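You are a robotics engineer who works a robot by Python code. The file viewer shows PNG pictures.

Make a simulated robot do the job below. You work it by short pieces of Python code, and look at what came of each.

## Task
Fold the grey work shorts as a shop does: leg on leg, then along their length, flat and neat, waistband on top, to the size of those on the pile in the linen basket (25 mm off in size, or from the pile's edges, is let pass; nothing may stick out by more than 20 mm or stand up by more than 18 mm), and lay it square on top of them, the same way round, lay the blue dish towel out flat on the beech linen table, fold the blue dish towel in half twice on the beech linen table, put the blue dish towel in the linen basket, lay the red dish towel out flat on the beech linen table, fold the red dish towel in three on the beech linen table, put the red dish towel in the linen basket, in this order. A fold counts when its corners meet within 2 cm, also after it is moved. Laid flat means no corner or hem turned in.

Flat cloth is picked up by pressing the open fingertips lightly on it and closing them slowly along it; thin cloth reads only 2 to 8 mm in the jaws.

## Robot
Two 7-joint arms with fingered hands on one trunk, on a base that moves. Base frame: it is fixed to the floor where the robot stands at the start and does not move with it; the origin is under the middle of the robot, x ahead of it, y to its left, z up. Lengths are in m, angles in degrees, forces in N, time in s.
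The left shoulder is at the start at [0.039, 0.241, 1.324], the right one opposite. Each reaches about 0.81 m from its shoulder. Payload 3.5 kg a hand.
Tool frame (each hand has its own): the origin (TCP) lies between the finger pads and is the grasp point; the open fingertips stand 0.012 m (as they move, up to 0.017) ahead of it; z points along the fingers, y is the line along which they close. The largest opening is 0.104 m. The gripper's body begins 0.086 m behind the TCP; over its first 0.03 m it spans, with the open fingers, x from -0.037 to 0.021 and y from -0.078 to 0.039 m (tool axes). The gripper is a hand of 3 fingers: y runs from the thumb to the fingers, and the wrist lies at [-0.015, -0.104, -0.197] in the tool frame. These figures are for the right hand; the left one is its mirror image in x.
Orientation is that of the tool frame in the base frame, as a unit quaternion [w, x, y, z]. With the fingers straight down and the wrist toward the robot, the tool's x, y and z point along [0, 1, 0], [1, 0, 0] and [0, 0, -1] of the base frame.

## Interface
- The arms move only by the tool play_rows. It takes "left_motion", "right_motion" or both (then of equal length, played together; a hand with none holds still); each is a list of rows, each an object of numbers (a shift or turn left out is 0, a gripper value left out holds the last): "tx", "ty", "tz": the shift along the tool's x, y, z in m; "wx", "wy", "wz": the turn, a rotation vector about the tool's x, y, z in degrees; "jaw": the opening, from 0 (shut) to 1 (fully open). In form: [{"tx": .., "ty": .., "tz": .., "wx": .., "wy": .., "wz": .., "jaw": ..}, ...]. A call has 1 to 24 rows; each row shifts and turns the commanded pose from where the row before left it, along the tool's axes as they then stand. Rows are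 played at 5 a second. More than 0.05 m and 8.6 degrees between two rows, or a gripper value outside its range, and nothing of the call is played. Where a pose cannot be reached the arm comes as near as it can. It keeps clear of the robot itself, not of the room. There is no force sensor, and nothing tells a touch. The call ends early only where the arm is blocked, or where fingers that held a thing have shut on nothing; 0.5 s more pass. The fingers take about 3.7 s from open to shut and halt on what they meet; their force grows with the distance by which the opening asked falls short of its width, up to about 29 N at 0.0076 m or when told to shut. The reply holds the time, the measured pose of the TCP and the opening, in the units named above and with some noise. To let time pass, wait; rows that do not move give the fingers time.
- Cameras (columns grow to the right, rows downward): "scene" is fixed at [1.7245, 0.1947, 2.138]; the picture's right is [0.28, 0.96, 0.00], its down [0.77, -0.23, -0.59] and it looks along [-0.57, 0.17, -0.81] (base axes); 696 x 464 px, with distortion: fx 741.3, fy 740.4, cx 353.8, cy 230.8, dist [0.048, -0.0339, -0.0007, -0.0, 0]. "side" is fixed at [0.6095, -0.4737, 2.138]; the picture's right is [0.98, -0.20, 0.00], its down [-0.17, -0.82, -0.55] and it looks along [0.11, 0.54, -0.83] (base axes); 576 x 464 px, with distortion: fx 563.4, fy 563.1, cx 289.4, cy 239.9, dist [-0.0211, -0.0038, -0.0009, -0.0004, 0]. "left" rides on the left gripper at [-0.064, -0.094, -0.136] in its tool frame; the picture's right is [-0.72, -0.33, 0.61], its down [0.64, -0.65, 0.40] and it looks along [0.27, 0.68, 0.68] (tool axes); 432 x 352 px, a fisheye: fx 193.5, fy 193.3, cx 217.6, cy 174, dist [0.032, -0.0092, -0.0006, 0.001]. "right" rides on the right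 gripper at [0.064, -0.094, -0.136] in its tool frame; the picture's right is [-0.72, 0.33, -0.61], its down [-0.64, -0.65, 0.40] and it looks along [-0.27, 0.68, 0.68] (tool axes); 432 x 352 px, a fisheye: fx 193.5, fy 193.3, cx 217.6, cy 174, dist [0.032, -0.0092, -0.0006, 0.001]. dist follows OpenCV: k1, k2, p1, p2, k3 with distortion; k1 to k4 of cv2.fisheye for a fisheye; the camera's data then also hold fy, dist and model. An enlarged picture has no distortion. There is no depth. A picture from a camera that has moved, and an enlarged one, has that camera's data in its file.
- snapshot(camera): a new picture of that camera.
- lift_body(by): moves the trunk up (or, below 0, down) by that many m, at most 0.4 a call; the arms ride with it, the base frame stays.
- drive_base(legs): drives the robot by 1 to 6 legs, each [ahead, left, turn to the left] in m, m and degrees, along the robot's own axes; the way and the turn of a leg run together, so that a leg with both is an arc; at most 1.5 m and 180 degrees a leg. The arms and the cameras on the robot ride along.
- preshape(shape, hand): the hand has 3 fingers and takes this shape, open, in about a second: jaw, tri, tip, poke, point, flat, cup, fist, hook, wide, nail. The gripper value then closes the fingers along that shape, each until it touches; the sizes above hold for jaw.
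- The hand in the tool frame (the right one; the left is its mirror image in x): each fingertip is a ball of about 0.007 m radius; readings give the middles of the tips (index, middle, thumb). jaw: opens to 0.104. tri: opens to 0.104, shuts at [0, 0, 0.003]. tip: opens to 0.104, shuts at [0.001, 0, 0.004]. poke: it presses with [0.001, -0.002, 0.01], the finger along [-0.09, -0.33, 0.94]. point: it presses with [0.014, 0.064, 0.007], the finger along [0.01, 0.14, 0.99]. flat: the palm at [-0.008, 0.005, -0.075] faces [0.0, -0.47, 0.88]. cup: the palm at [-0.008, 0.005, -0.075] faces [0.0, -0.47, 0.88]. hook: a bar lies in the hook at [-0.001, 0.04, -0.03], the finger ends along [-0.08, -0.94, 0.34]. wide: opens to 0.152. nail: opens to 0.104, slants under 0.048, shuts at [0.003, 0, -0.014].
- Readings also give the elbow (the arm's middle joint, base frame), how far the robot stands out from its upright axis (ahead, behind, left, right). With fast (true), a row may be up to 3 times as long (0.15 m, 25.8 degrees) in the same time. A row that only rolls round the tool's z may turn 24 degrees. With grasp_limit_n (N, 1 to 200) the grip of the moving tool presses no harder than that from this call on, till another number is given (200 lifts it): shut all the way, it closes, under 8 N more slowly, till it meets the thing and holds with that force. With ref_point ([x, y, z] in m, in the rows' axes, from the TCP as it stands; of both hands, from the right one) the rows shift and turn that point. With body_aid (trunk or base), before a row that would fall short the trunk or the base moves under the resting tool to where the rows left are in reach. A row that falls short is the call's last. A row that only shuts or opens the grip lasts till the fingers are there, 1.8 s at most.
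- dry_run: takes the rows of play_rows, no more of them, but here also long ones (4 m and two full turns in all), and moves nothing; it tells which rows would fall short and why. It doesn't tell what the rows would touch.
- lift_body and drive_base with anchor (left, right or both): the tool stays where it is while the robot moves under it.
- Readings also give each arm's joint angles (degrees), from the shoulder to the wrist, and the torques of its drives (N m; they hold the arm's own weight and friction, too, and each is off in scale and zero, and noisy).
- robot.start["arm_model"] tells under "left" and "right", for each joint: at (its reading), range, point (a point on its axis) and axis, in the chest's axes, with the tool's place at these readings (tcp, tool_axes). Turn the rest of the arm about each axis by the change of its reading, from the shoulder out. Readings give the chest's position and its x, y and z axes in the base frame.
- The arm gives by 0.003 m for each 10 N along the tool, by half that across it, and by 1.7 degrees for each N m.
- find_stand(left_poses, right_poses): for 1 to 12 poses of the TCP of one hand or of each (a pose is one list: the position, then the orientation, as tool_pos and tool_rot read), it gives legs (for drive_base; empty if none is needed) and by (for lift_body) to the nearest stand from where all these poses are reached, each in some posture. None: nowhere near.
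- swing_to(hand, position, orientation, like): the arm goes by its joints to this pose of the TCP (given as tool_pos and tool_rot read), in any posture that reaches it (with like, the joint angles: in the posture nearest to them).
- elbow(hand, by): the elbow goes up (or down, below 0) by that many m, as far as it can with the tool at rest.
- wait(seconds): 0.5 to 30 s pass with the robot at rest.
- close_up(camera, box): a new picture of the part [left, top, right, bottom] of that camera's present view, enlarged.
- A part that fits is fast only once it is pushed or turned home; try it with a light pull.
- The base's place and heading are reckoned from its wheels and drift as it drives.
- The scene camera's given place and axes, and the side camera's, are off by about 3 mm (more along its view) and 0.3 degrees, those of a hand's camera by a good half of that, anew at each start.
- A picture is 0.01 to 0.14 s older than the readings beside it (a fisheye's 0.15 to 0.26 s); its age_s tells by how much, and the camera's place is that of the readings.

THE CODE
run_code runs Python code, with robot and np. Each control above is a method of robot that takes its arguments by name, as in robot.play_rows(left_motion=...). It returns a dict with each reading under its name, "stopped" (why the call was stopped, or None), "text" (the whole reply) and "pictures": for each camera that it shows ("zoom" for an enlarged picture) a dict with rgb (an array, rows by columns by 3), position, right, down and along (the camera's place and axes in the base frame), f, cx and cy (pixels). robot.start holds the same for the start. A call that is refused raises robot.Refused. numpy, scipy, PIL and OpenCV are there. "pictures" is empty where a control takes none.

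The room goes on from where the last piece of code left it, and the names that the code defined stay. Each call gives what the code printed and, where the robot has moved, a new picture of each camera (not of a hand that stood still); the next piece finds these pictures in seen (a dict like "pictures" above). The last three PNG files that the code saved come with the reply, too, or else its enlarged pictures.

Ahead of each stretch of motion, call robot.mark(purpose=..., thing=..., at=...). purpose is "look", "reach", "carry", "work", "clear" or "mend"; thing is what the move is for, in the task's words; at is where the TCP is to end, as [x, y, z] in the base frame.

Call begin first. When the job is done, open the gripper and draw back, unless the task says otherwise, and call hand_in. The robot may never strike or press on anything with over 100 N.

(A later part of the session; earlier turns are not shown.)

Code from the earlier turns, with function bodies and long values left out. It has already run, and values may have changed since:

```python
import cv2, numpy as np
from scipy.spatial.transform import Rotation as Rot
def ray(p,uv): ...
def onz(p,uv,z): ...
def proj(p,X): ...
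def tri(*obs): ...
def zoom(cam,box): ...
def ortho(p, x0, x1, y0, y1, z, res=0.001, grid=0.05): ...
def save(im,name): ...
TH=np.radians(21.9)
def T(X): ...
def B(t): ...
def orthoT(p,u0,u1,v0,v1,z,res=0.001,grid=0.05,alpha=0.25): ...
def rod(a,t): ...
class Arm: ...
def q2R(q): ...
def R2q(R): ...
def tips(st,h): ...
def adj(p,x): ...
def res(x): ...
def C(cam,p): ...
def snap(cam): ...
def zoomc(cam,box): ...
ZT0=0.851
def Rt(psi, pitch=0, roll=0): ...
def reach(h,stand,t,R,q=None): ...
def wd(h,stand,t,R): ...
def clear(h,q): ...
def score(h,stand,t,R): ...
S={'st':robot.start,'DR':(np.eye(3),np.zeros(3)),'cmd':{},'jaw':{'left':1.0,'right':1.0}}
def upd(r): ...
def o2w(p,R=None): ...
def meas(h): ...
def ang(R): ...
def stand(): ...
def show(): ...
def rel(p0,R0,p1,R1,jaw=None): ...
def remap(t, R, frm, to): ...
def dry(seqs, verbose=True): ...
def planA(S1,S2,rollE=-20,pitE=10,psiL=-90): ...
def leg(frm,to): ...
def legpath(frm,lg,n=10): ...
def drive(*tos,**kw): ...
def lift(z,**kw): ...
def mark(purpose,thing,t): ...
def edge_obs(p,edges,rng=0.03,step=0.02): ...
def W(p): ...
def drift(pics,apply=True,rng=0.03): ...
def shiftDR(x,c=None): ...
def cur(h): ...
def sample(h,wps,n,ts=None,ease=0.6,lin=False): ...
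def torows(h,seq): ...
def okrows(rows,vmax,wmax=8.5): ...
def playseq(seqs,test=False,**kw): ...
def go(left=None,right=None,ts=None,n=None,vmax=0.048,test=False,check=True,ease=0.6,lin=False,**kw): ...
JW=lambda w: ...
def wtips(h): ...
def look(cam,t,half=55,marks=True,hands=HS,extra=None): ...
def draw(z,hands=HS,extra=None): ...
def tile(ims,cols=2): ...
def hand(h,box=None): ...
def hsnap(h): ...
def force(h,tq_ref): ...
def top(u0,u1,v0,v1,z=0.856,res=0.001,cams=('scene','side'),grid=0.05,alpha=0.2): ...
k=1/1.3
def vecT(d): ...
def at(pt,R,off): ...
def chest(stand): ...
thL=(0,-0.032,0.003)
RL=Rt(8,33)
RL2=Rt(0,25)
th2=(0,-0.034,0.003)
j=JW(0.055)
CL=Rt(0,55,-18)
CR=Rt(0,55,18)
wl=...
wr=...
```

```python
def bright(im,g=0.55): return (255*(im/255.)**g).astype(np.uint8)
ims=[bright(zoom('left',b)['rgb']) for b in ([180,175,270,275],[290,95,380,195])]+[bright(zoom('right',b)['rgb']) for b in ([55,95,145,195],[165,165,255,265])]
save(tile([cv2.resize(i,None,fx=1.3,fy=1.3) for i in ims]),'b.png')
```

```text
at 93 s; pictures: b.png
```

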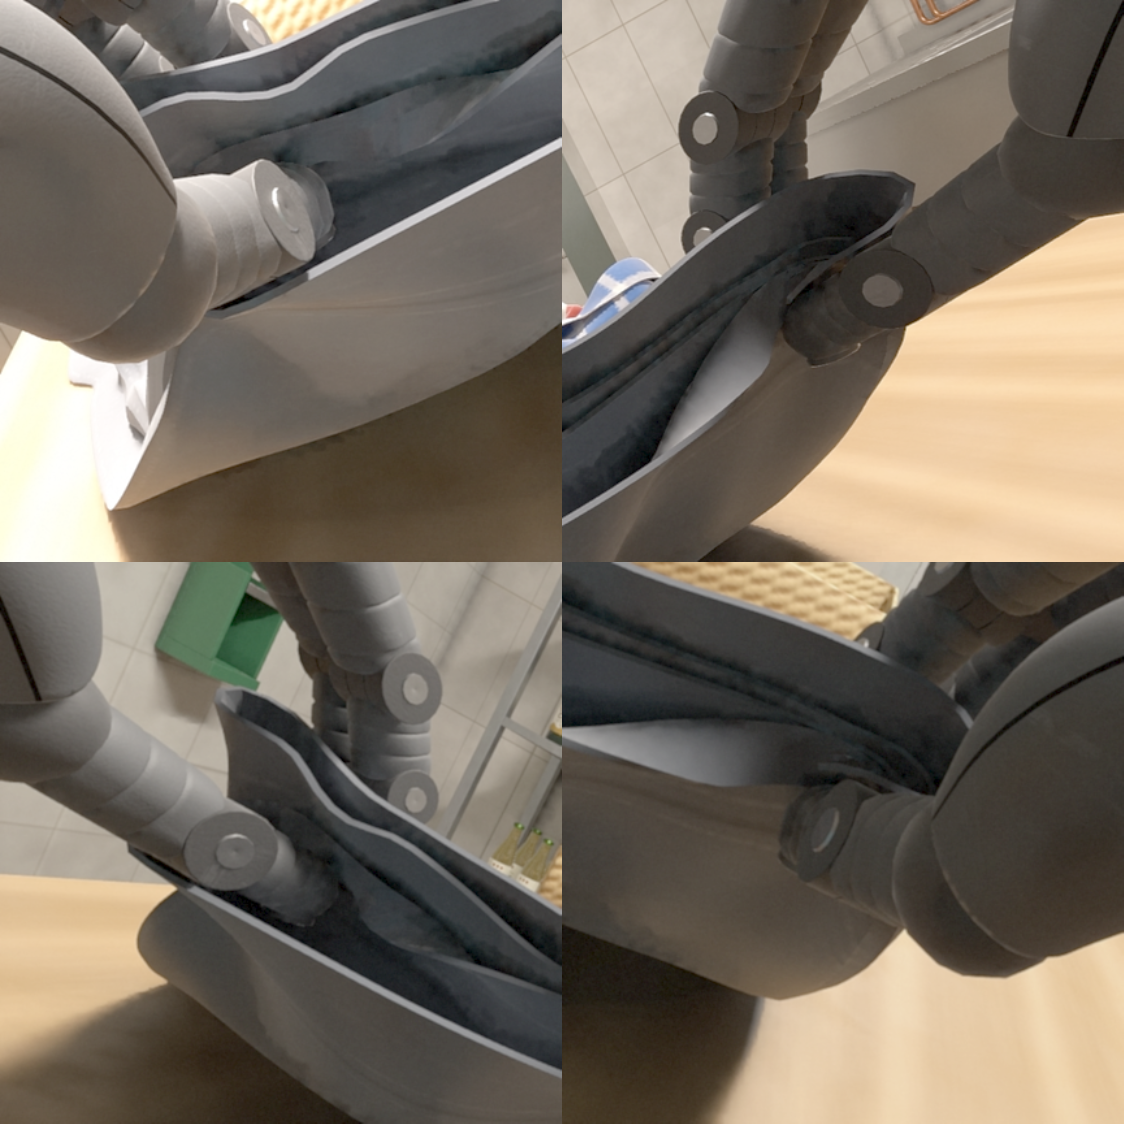

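```python
mark('mend','grey work shorts',(-0.03,0.496,0.865))
go(left=[((-0.022,0.496,0.866),CL,0.0),((-0.022,0.496,0.868),CL,JW(0.018)),((-0.06,0.496,0.868),CL,JW(0.04)),((-0.068,0.496,0.852),CL,JW(0.07))],right=[((-0.022,0.36,0.866),CR),((-0.022,0.36,0.866),CR),((-0.022,0.36,0.866),CR),((-0.022,0.36,0.866),CR)],ts=[6,10,14,19],n=19,ease=0)
show(); print(T(wtips('left')))
zl=W(zoom('left',[170,130,330,300])); zr=W(zoom('right',[10,80,150,230])); s_=look('side',(-0.02,0.47,0.86),45)
save(tile([cv2.resize(bright(draw(zl)),None,fx=1.3,fy=1.3),cv2.resize(bright(draw(zr)),None,fx=1.3,fy=1.3),s_],3),'b.png')
```

```text
dry: 19 rows ok
t 97.6 stand [-0.5288  0.4845 -0.2672  1.1597]
  left [-0.069   0.4962  0.8524] [  0.2  54.8 -18.4] w 0.0702 elbow [-0.2716  0.8429  0.94  ] q [49.6, 28.9, -100.4, 114.4, -59.7, -81.4, 110.2]
  right [-0.0225  0.3604  0.8657] [-0.2 55.  18.3] w 0.009 elbow [-0.2594  0.0458  1.027 ] q [68.6, 45.1, -114.7, 117.5, -55.9, -77.3, 128.3]
[[-0.043   0.4902  0.8857]
 [-0.0383  0.5054  0.8824]
 [-0.0911  0.4956  0.8157]]
at 98 s; pictures: scene, right, left, side, b.png
```

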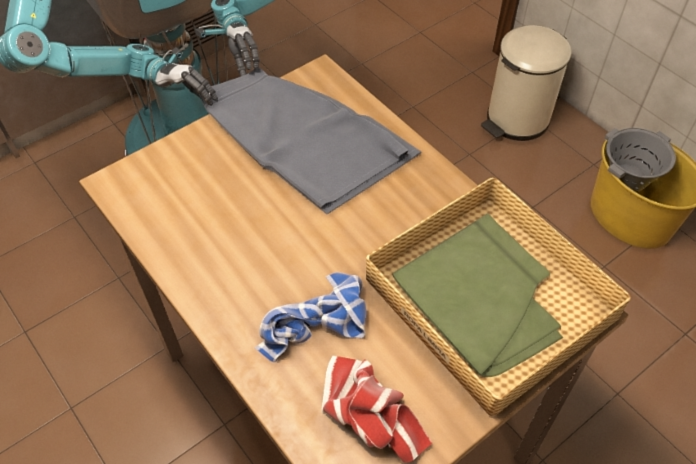

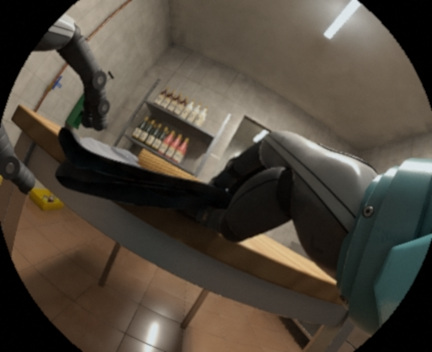

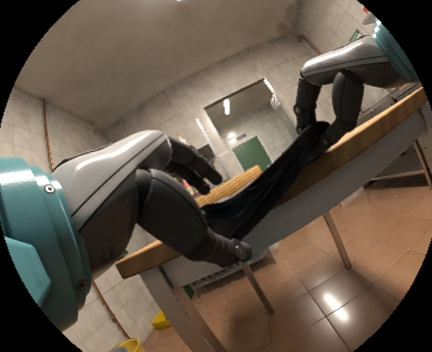

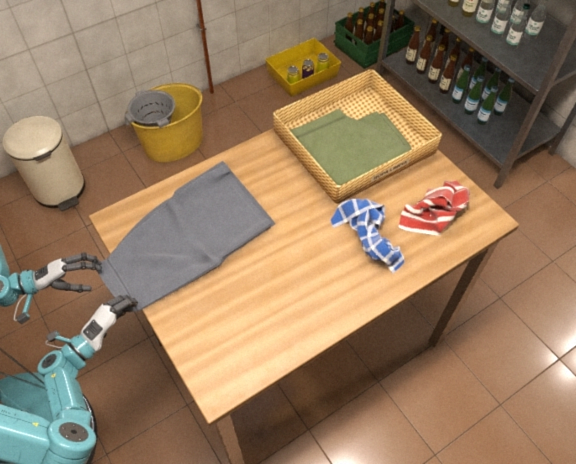

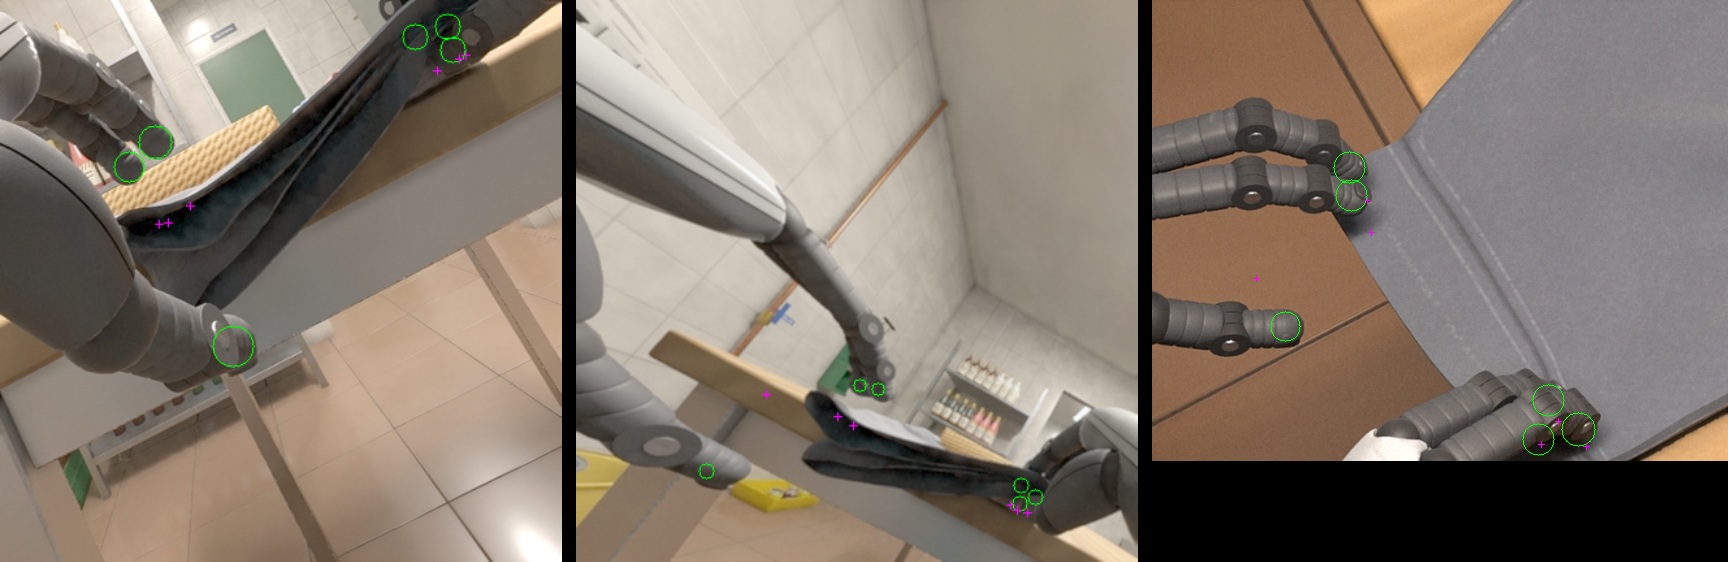

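```python
X,e=tri((zl,(198*k,303*k)),(zr,(227*k,458*k))); print(T(X),e)
X,e=tri((zl,(122*k,222*k)),(zr,(231*k,397*k))); print(T(X),e)
print(T(onz(S['zside'],(182,215),0.865)))
```

```text
[-0.0416  0.506   0.8217] [0.0, 0.0]
[-0.0553  0.5148  0.8615] [0.0021, 0.0021]
[-0.0525  0.5     0.865 ]
at 98 s; pictures: none, as the robot has not moved
```

```python
def thumb(w): return (0,-(w/2+0.007),0.003)
wl=[(*at((-0.068,0.493,0.802),CL,thumb(0.082)),JW(0.082)),(*at((-0.030,0.492,0.805),CL,thumb(0.085)),JW(0.085)),(*at((-0.029,0.493,0.84),CL,thumb(0.052)),JW(0.052)),(*at((-0.030,0.494,0.854),CL,thumb(0.018)),JW(0.018)),((-0.027,0.495,0.865),CL,0.0),((-0.027,0.495,0.865),CL,0.0)]
go(left=wl,ts=[3,6,12,18,22,24],n=24,ease=0)
show()
ims=[bright(zoom('left',b)['rgb']) for b in ([180,165,290,275],)]+[bright(zoom('right',b)['rgb']) for b in ([45,100,145,200],)]
save(tile([cv2.resize(i,None,fx=1.3,fy=1.3) for i in ims]+[look('side',(-0.02,0.45,0.86),50,marks=False)],3),'b.png')
```

```text
dry: 24 rows ok
t 102.7 stand [-0.5288  0.4845 -0.2672  1.1599]
  left [-0.0275  0.4947  0.8653] [  0.1  54.8 -18.1] w 0.0035 elbow [-0.2543  0.8406  0.954 ] q [53.7, 28.6, -97.2, 111.3, -54.6, -76.8, 111.2]
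  right [-0.0226  0.3604  0.8657] [-0.1 55.  18.2] w 0.009 elbow [-0.2594  0.0458  1.027 ] q [68.6, 45.1, -114.7, 117.5, -55.9, -77.3, 128.4]
at 103 s; pictures: scene, left, side, b.png
```

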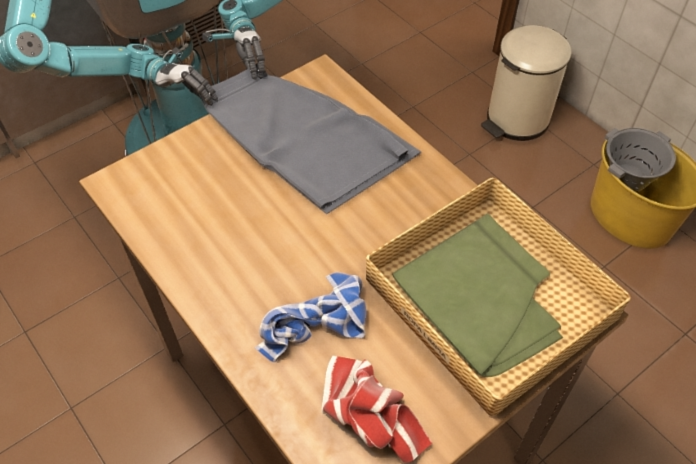

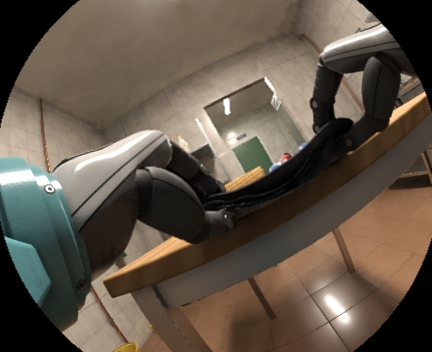

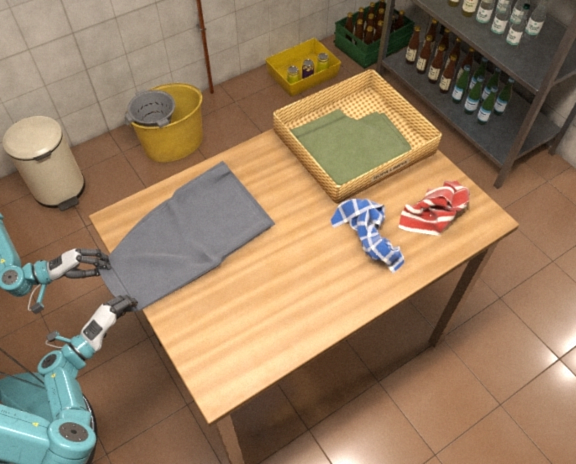

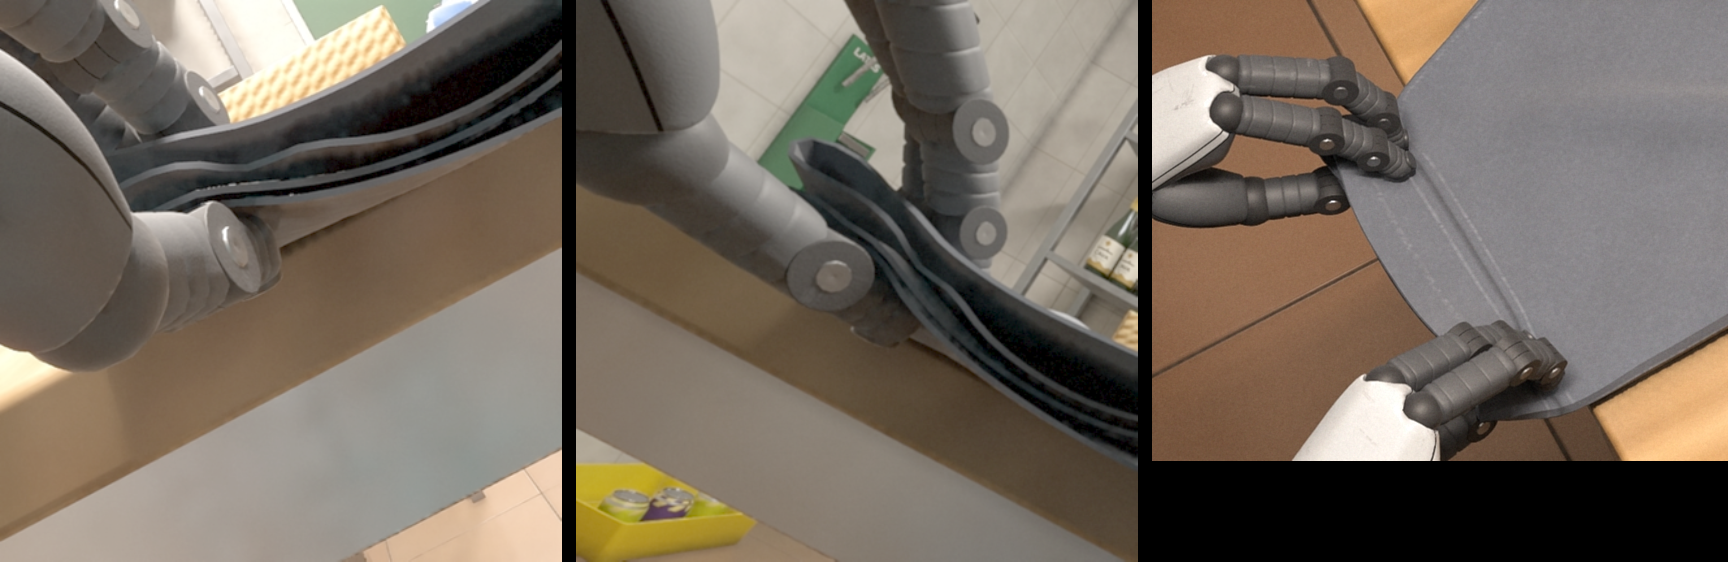

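```python
mark('carry','grey work shorts',(0.673,0.62,1.39))
go(left=[((0.0,0.495,0.92),Rt(0,45,-18)),((0.075,0.495,0.995),Rt(0,18,-18))],right=[((0.003,0.36,0.92),Rt(0,45,18)),((0.075,0.36,0.995),Rt(0,18,18))],n=9)
r=lift(1.555); show(); print(r['text'][-420:])
```

```text
dry: 9 rows ok
t 110.6 stand [-0.5301  0.4783 -0.0672  1.5549]
  left [0.0746 0.4945 1.3886] [ -0.1  18.1 -17.8] w 0.0023 elbow [-0.2453  0.757   1.403 ] q [55.8, 10.6, -44.5, 89.8, 17.5, -72.4, 52.8]
  right [0.0743 0.3596 1.3885] [ 0.1 18.4 18.2] w 0.009 elbow [-0.2679  0.0854  1.46  ] q [65.7, 35.6, -60.3, 96.5, 36.4, -58.9, 60.9]
right_joint angles: [65.7, 35.6, -60.3, 96.5, 36.4, -58.9, 60.9]
right_joint torques: [16.46, 0.65, 6.97, 1.73, -0.49, 0.7, 0.14]
right_elbow: [0.219, -0.11, 1.46]
trunk travel left (down, up): [-0.649, 0.105]
robot x, y, heading: [-0.1655, 0.1644, 20.7]
stands out: [0.65, 0.24, 0.35, 0.47]
chest position: [-0.1643, 0.1698, 1.5549]
chest axes: [[0.9375, 0.3479, -0.0025], [-0.3479, 0.9375, 0.0], [0.0024, 0.0008, 1.0]]
at 111 s; pictures: scene, right, left, side
```

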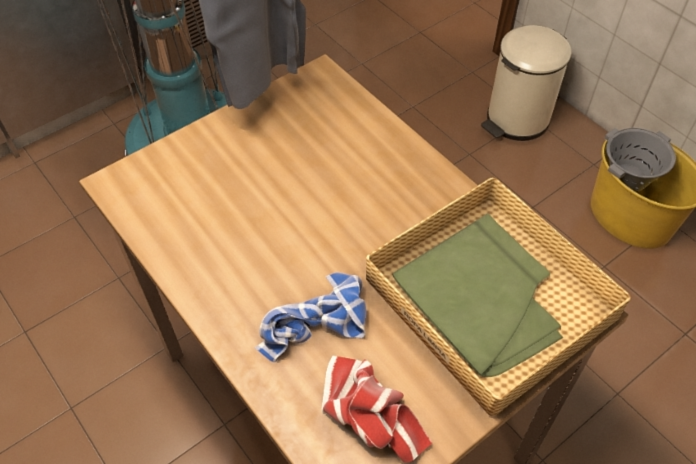

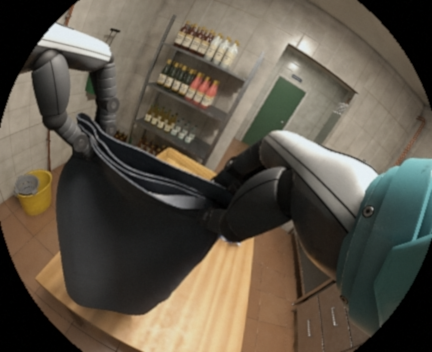

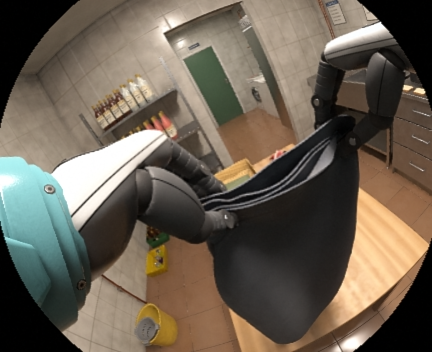

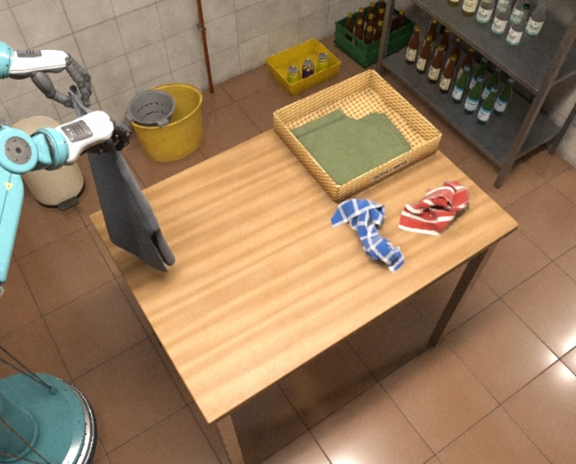

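```python
a=zoomc('scene',[170,0,350,120]); b=zoomc('side',[60,130,220,285])
save(tile([bright(a['rgb'],0.8),bright(b['rgb'],0.8),cv2.resize(bright(zoom('left',[190,150,380,352])['rgb']),None,fx=1.3,fy=1.3),cv2.resize(bright(zoom('right',[40,120,240,330])['rgb']),None,fx=1.3,fy=1.3)]),'b.png')
```

```text
at 115 s; pictures: b.png
```

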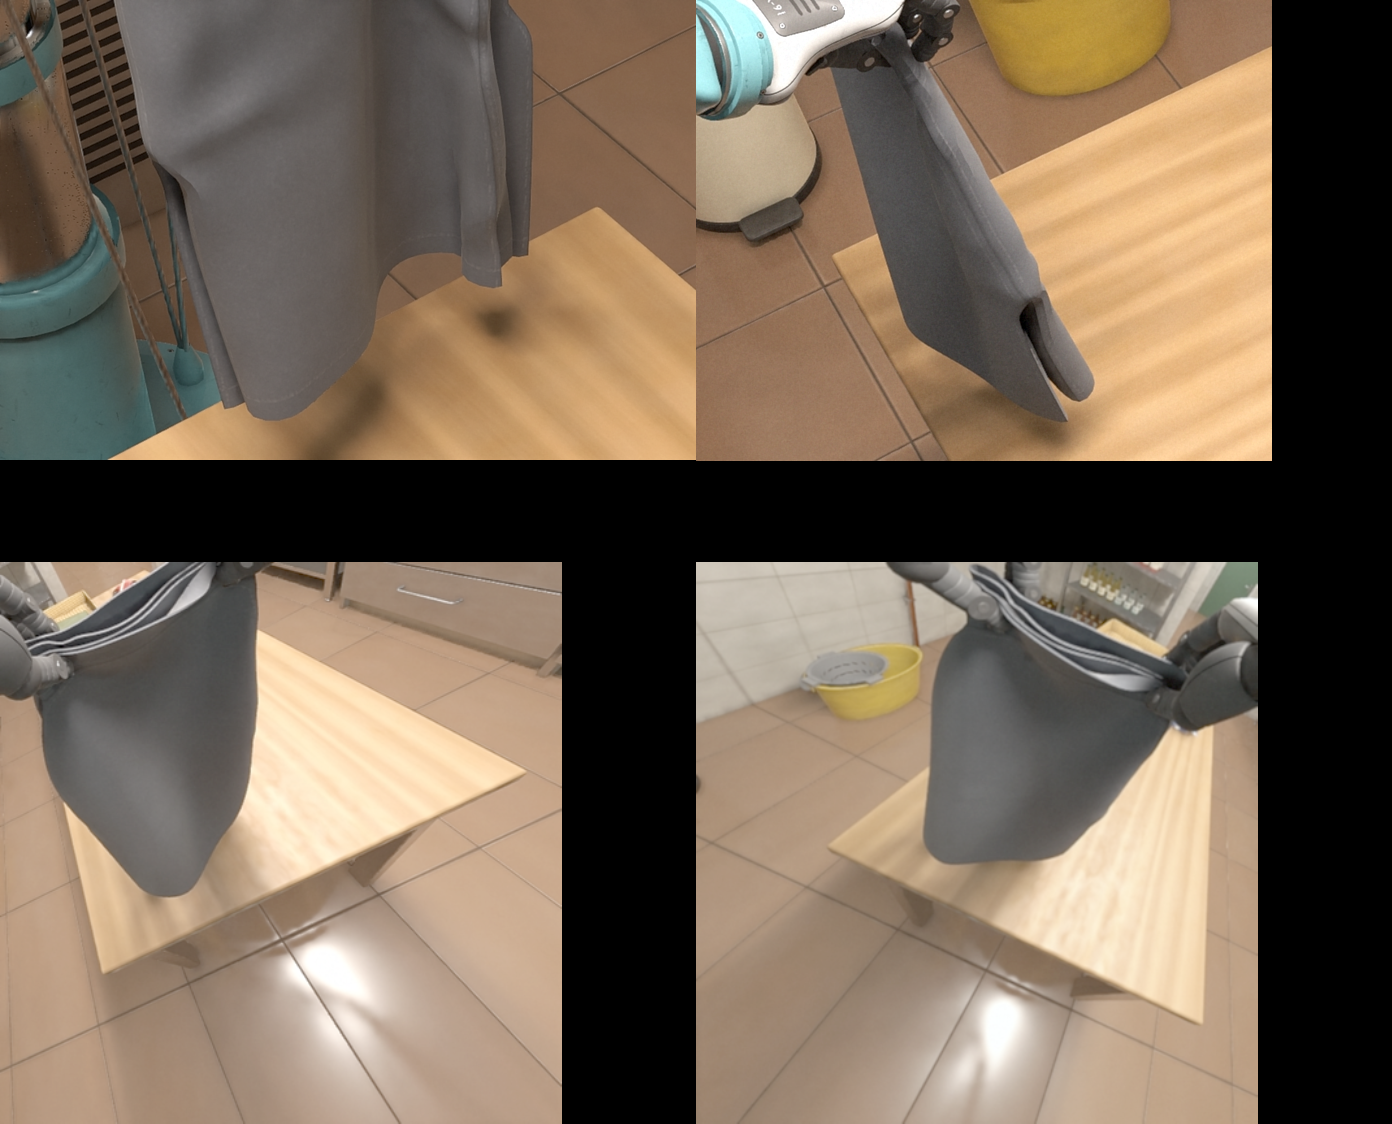

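```python
def chest(stand):
    u,v,hd,z=stand; Rz=Rot.from_euler('z',TH+np.radians(hd)).as_matrix(); pit=np.radians(max(0.15,3+40*(1.3248-z)))
    return B([u,v,z])+Rz@np.array([0.36*np.sin(pit),0,0]),Rz@Rot.from_euler('y',pit).as_matrix()
zb=zoomc('side',[255,55,455,215]); zs_=zoomc('scene',[340,160,650,430])
for n,a,b in [('nearR',(132,165),(238,379)),('nearL',(345,31),(54,166)),('farL',(576,236),(335,43)),('farR',(351,409),(537,229))]:
    X,e=tri((zs_,a),(zb,b)); print(n,T(X),e)
def pair(u,v,z,p,psi=-90,d=0.135):
    c=np.array([u,v,z]); l=np.array([-np.sin(np.radians(psi)),np.cos(np.radians(psi)),0])*d/2
    return (c+l,Rt(psi,p,-18)),(c-l,Rt(psi,p,18))
SA=(0.74,1.17,-90,1.555); SB=(0.74,1.17,-90,1.30); SC=(0.74,1.04,-90,1.30)
plan=[(SA,pair(0.74,0.75,1.39,10)),(SC,pair(0.74,0.62,1.135,10)),(SC,pair(0.74,0.42,1.13,10)),(SC,pair(0.74,0.29,1.12,15)),(SC,pair(0.74,0.45,1.06,15)),(SC,pair(0.74,0.60,0.91,15))]
print([float(round(wd('left',s_,*p[0]),3)) for s_,p in plan])
r=dry({'left':[(s_,*p[0]) for s_,p in plan],'right':[(s_,*p[1]) for s_,p in plan]})
print(legpath(stand(),leg(stand(),(0.05,1.10,-90)),7))
```

```text
nearR [0.6079 0.3403 0.9301] [0.0003, 0.0003]
nearL [0.6154 0.6781 0.931 ] [0.0006, 0.0006]
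farL [0.9876 0.672  0.9269] [0.0012, 0.0012]
farR [0.9793 0.3275 0.9317] [0.0016, 0.0016]
[0.282, 0.26, 0.452, 0.567, 0.419, 0.358]
left hand would fall short: row 4 (row 4: the arm is stretched; short by 0.004 m and 0.0 degrees; another posture of the arm reaches the last pose; with body_aid the robot looks for a place from which the rows are in reach)
right hand would fall short: row 4 (row 4: the arm is stretched; short by 0.007 m and 0.0 degrees; another posture of the arm reaches the last pose; with body_aid the robot looks for a place from which the rows are in reach)
left fingertips at the last pose, as now bent (base frame): [[0.23, 0.378, 1.166], [0.226, 0.394, 1.162], [0.214, 0.377, 1.162]]
right fingertips at the last pose, as now bent (base frame): [[0.277, 0.267, 1.169], [0.284, 0.251, 1.164], [0.262, 0.255, 1.165]]
[[ -0.5301   0.4783  -0.0672]
 [ -0.515    0.6345 -15.056 ]
 [ -0.4599   0.7815 -30.0448]
 [ -0.3687   0.9092 -45.0336]
 [ -0.2476   1.009  -60.0224]
 [ -0.1048   1.0741 -75.0112]
 [  0.05     1.1    -90.    ]]
at 115 s; pictures: scene, side, 271_zoom.png, 272_zoom.png
```

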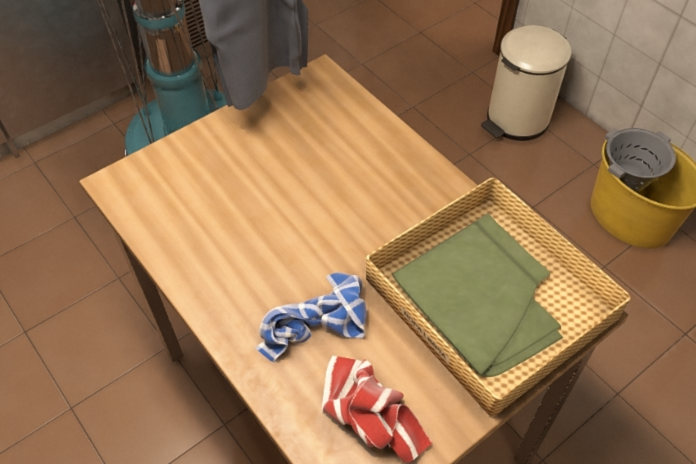

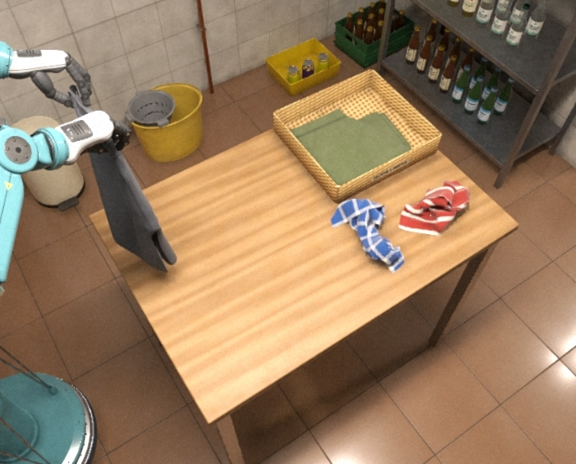

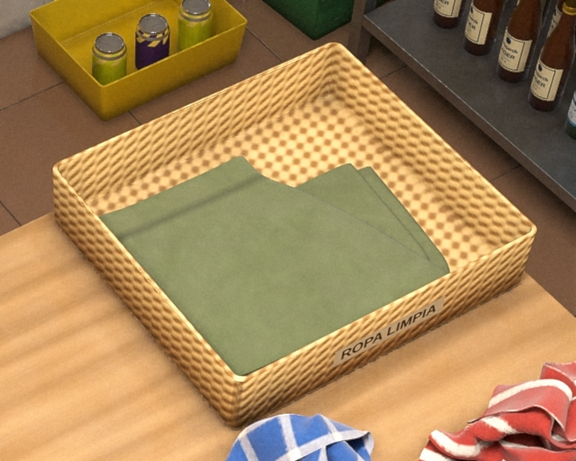

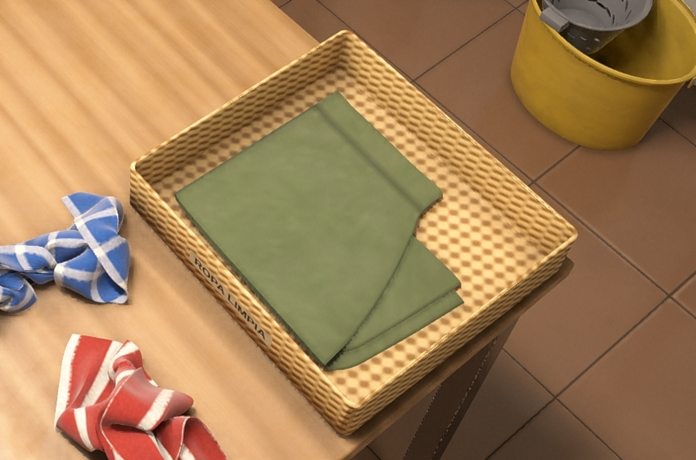

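```python
mark('carry','grey work shorts',(0.68,0.75,1.39))
l,r_=pair(-0.10,0.44,1.395,10,psi=0)
go(left=[l],right=[r_],n=8)
r=drive((0.05,1.10,-90),(0.715,1.175,-91.5)); show()
```

```text
dry: 8 rows ok
t 125.9 stand [  0.7051   1.2291 -89.0672   1.5548]
  left [0.7432 0.8026 1.3973] [-88.4  10.1 -18.2] w 0.0016 elbow [1.0131 0.9846 1.366 ] q [46.8, 15.3, -44.4, 128.4, 19.7, -104.8, 65.2]
  right [0.609  0.7995 1.397 ] [-88.8   9.5  17.9] w 0.0082 elbow [0.2753 0.9906 1.462 ] q [62.6, 44.9, -58.1, 133.8, 40.8, -85.3, 80.1]
at 126 s; pictures: scene, right, left, side
```

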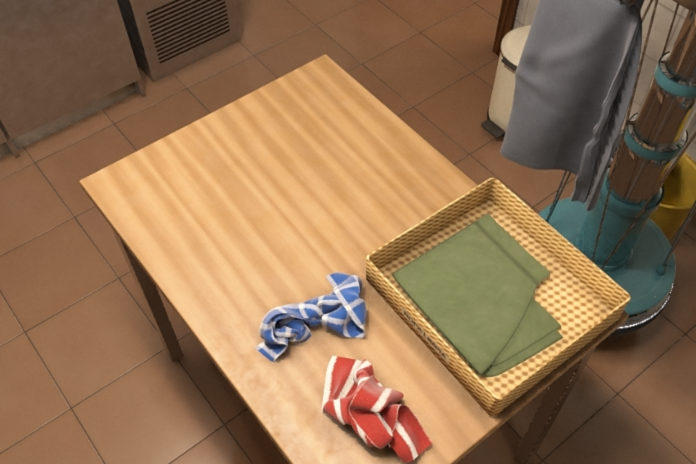

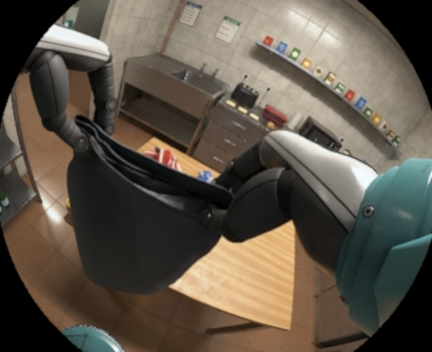

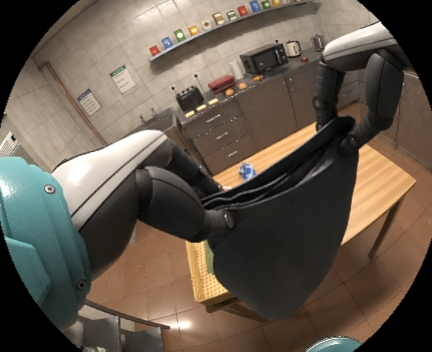

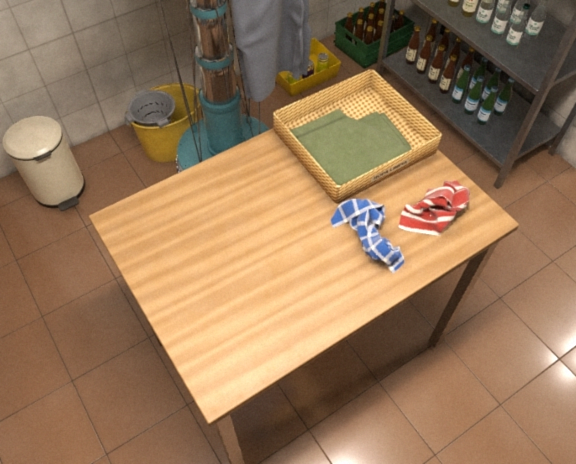

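```python
pl,pr=hsnap('left'),hsnap('right')
x=drift([pl,pr],rng=0.07); x=drift([pl,pr]); show()
save(np.hstack([orthoT(W(p),-0.1,1.1,-0.1,0.85,ZT0,res=0.0015,grid=0.1) for p in (pl,pr)]),'a.png')
za=zoomc('scene',[480,60,680,230]); zb=zoomc('side',[205,0,345,112])
save(tile([bright(za['rgb'],0.8),bright(zb['rgb'],0.8)]),'b.png')
```

```text
drift [-0.0236 -0.02  ] -0.7504984743648223 n 160 inl [(0.0, 46), (0.9955, 9), (-0.003, 56), (0.6935, 49)]
drift [ 0.0019 -0.0013] -0.12508656777940708 n 105 inl [(0.0, 47), (0.9955, 9), (-0.003, 0), (0.6935, 49)]
t 125.9 stand [  0.6835   1.2078 -89.9428   1.5548]
  left [0.715  0.7807 1.3973] [-89.3  10.1 -18.2] w 0.0016 elbow [0.9877 0.9586 1.366 ] q [46.8, 15.3, -44.4, 128.4, 19.7, -104.8, 65.2]
  right [0.5808 0.7797 1.397 ] [-89.7   9.5  17.9] w 0.0082 elbow [0.2501 0.9759 1.462 ] q [62.6, 44.9, -58.1, 133.8, 40.8, -85.3, 80.1]
at 128 s; pictures: a.png, b.png
```

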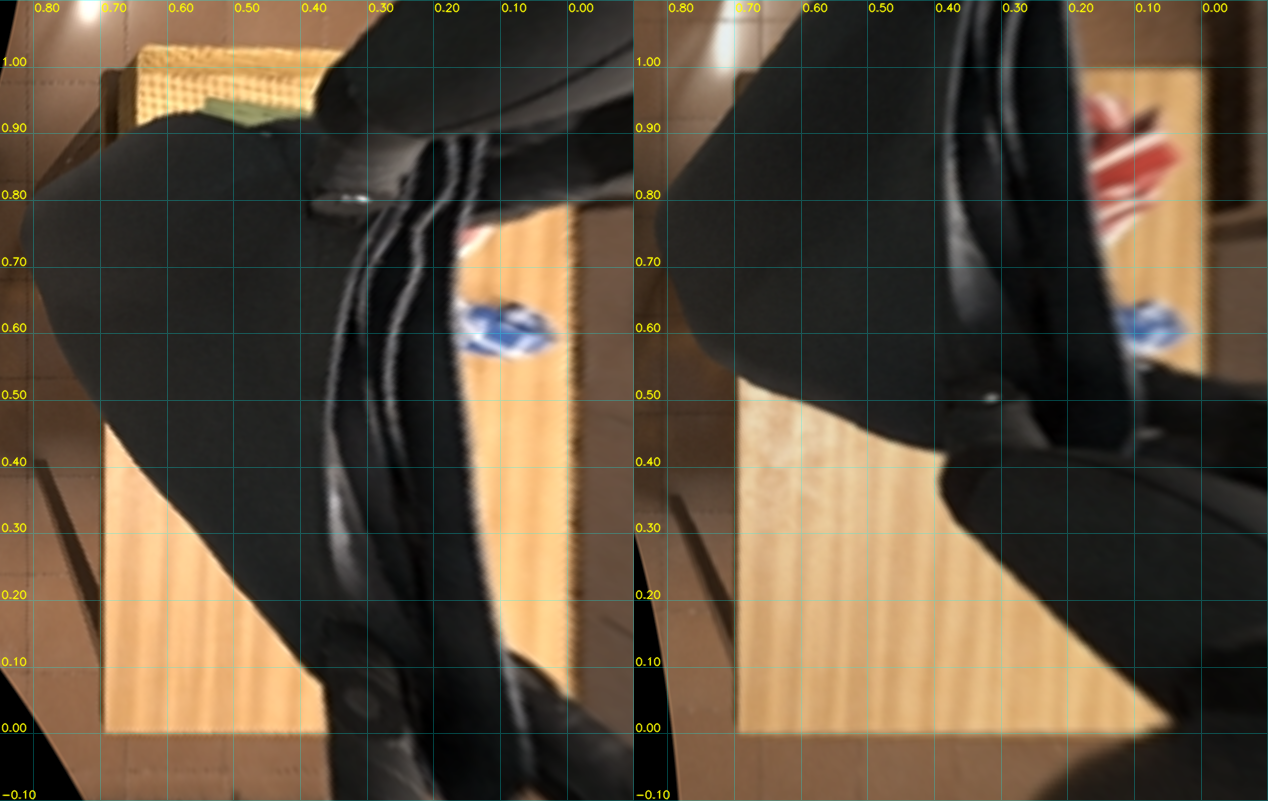

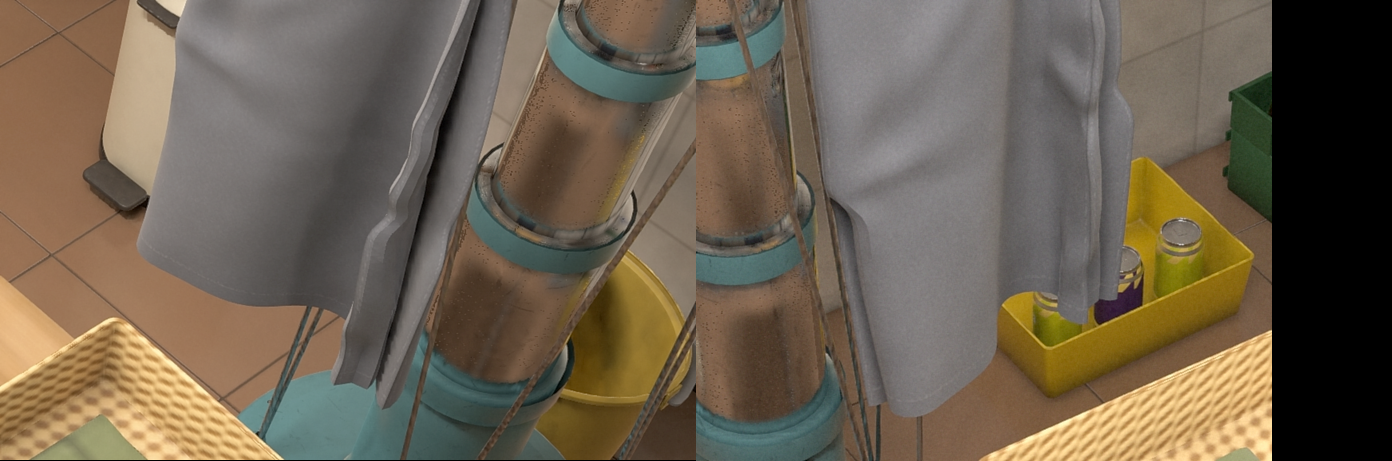

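```python
for n,a,b in [('inner up',(138,247),(198,414)),('outer up',(345,384),(389,322)),('outer low',(385,407),(421,298)),('crotch',(177,33),(137,200))]:
    X,e=tri((za,a),(zb,b)); print(n,T(X),e)
```

```text
inner up [0.5805 0.7373 0.9472] [0.003, 0.003]
outer up [0.7714 0.7707 0.9264] [0.0023, 0.0023]
outer low [0.8061 0.7765 0.929 ] [0.0016, 0.0016]
crotch [0.5545 0.7579 1.1381] [0.0001, 0.0001]
at 128 s; pictures: none, as the robot has not moved
```

```python
mark('work','grey work shorts',(0.673,0.59,1.12))
r=lift(1.28); show()
if not r.get('stopped'):
    r=drive((0.786,1.18,-91.5),(0.786,1.02,-91.5))
    pl,pr=hsnap('left'),hsnap('right')
    x=drift([pl,pr]); show()
    save(tile([look('scene',(0.78,0.62,0.98),130),look('side',(0.78,0.62,0.98),100)]),'b.png')
```

```text
t 132.0 stand [  0.6835   1.2079 -89.9428   1.2801]
  left [0.7147 0.7806 1.1229] [-89.2  10.1 -18.3] w 0.0016 elbow [0.9296 0.9666 1.0471] q [40.2, 3.6, -36.1, 133.7, 7.3, -112.9, 50.6]
  right [0.5809 0.7801 1.1229] [-89.7   9.5  18. ] w 0.0078 elbow [0.2891 0.9604 1.115 ] q [50.2, 34.8, -39.5, 139.6, 34.7, -99.7, 69.5]
drift [-0.0008  0.003 ] 0.10697451295853959 n 68 inl [(0.0, 11), (0.9955, 11), (-0.003, 42), (0.6935, 3)]
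t 134.6 stand [  0.7885   1.0225 -91.3358   1.28  ]
  left [0.8062 0.5917 1.1219] [-90.7  10.  -18.1] w 0.0016 elbow [1.0258 0.7714 1.047 ] q [40.2, 3.6, -36.2, 133.7, 7.2, -112.9, 50.7]
  right [0.6725 0.5941 1.1219] [-91.4   9.4  18. ] w 0.0078 elbow [0.3854 0.7833 1.115 ] q [50.1, 34.9, -39.6, 139.6, 34.7, -99.6, 69.6]
at 136 s; pictures: scene, right, left, side, b.png
```

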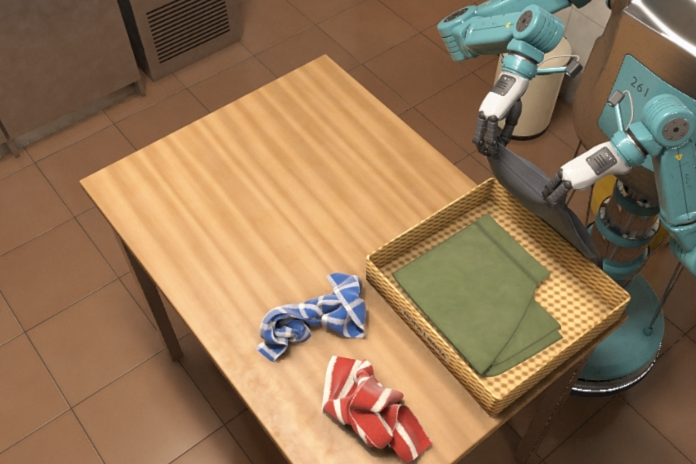

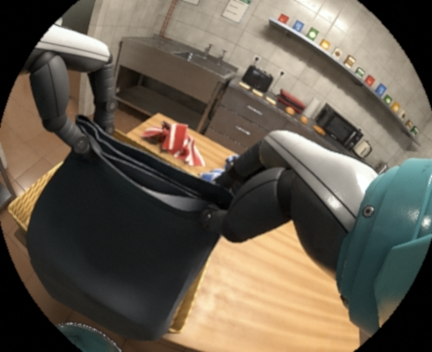

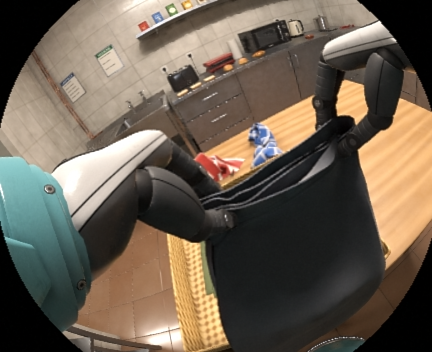

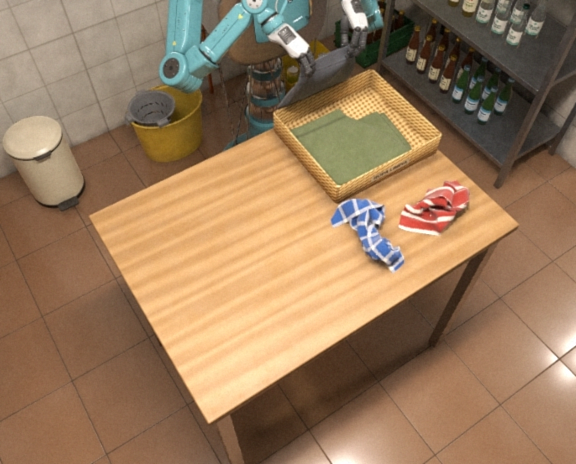

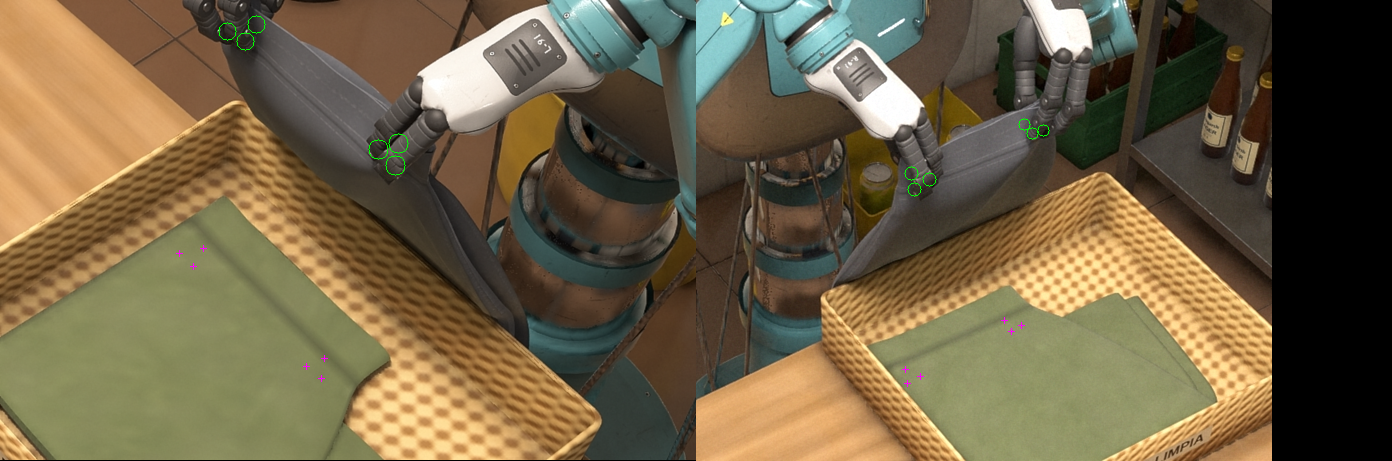

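```python
l,r_=pair(0.736,0.43,1.10,-3,psi=-91.5,d=0.134)
go(left=[l],right=[r_],n=10)
show()
save(tile([look('scene',(0.78,0.55,0.95),140,marks=False),look('side',(0.78,0.55,0.95),100,marks=False)]),'b.png')
save(top(0.55,1.05,0.40,0.80,z=0.932,cams=('scene','left','right')),'a.png')
```

```text
dry: 10 rows ok
t 140.2 stand [  0.7885   1.022  -91.3358   1.2791]
  left [0.8025 0.4292 1.1   ] [-91.5  -3.  -18.2] w 0.0012 elbow [1.057  0.6924 1.153 ] q [65.8, 10.4, -42.5, 84.3, 35.8, -87.8, 52.1]
  right [0.6697 0.432  1.1001] [-91.6  -2.8  17.7] w 0.0078 elbow [0.4452 0.7221 1.154 ] q [64.6, 22.2, -41.1, 89.7, 43.4, -86.4, 48.7]
at 142 s; pictures: scene, right, left, side, b.png, a.png
```

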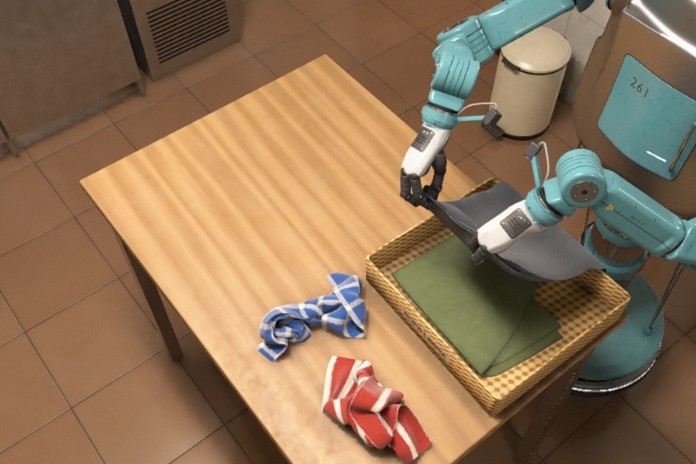

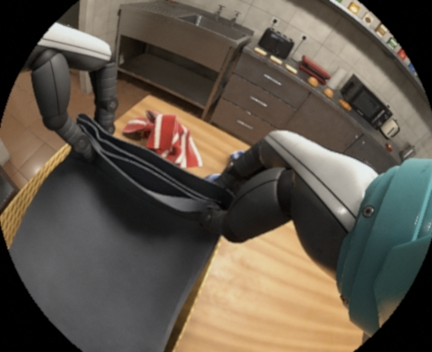

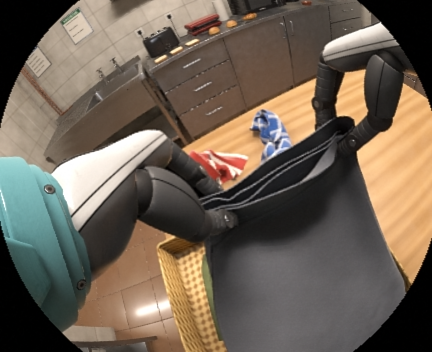

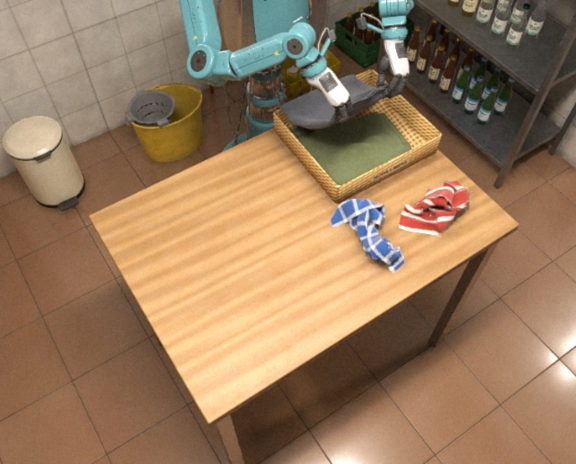

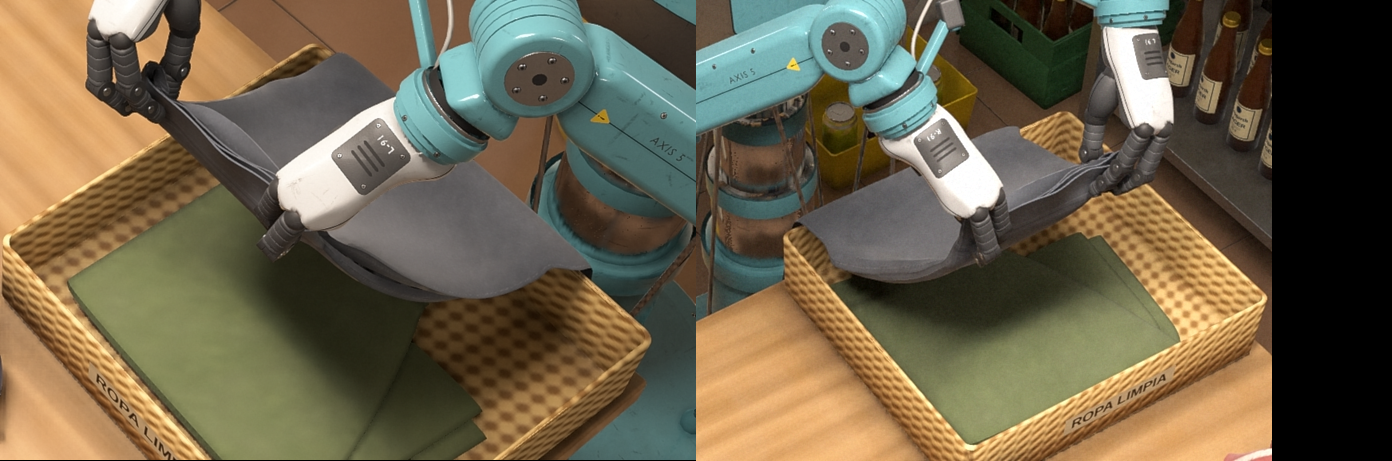

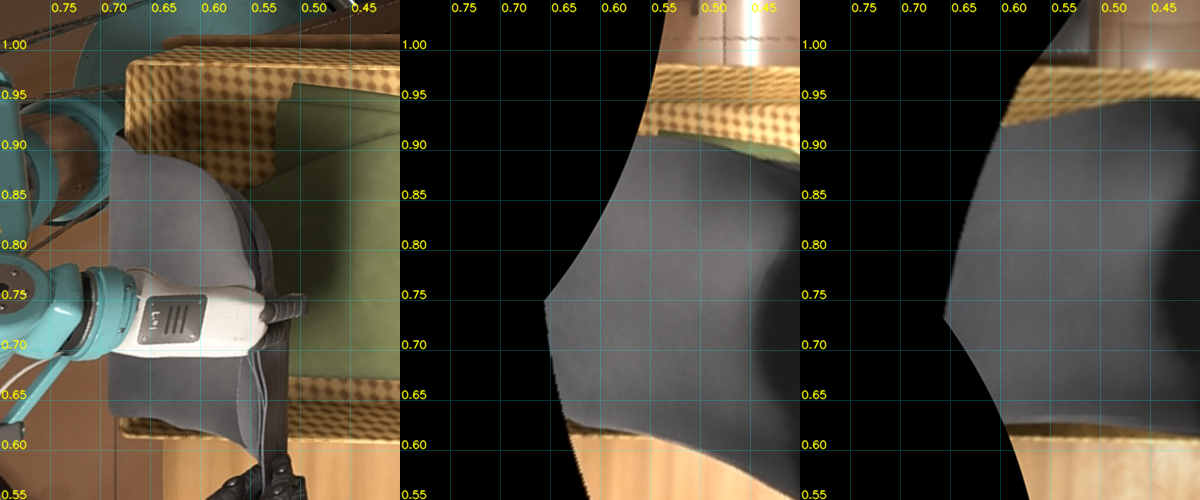

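```python
l1,r1=pair(0.768,0.415,1.115,0,psi=-95,d=0.134); l,r_=pair(0.772,0.36,1.115,4,psi=-95,d=0.134)
l[0][2]+=0.004; l1[0][2]+=0.004
go(left=[l1,l],right=[r1,r_],n=9)
show()
save(tile([look('scene',(0.78,0.55,0.95),140,marks=False),look('side',(0.78,0.55,0.95),100,marks=False)]),'b.png')
save(top(0.55,1.05,0.33,0.78,z=0.925,cams=('scene','side','right')),'a.png')
```

```text
dry: 9 rows ok
t 143.9 stand [  0.7884   1.022  -91.3358   1.2791]
  left [0.8387 0.3549 1.119 ] [-94.9   4.1 -18.1] w 0.0012 elbow [1.0602 0.6815 1.18  ] q [71.1, 10.7, -39.4, 68.2, 38.5, -74.4, 36.4]
  right [0.7055 0.3662 1.1154] [-95.    4.2  18. ] w 0.0078 elbow [0.4939 0.6986 1.176 ] q [70.6, 12.8, -43.9, 74.0, 34.7, -76.7, 48.3]
at 145 s; pictures: scene, right, left, side, b.png, a.png
```

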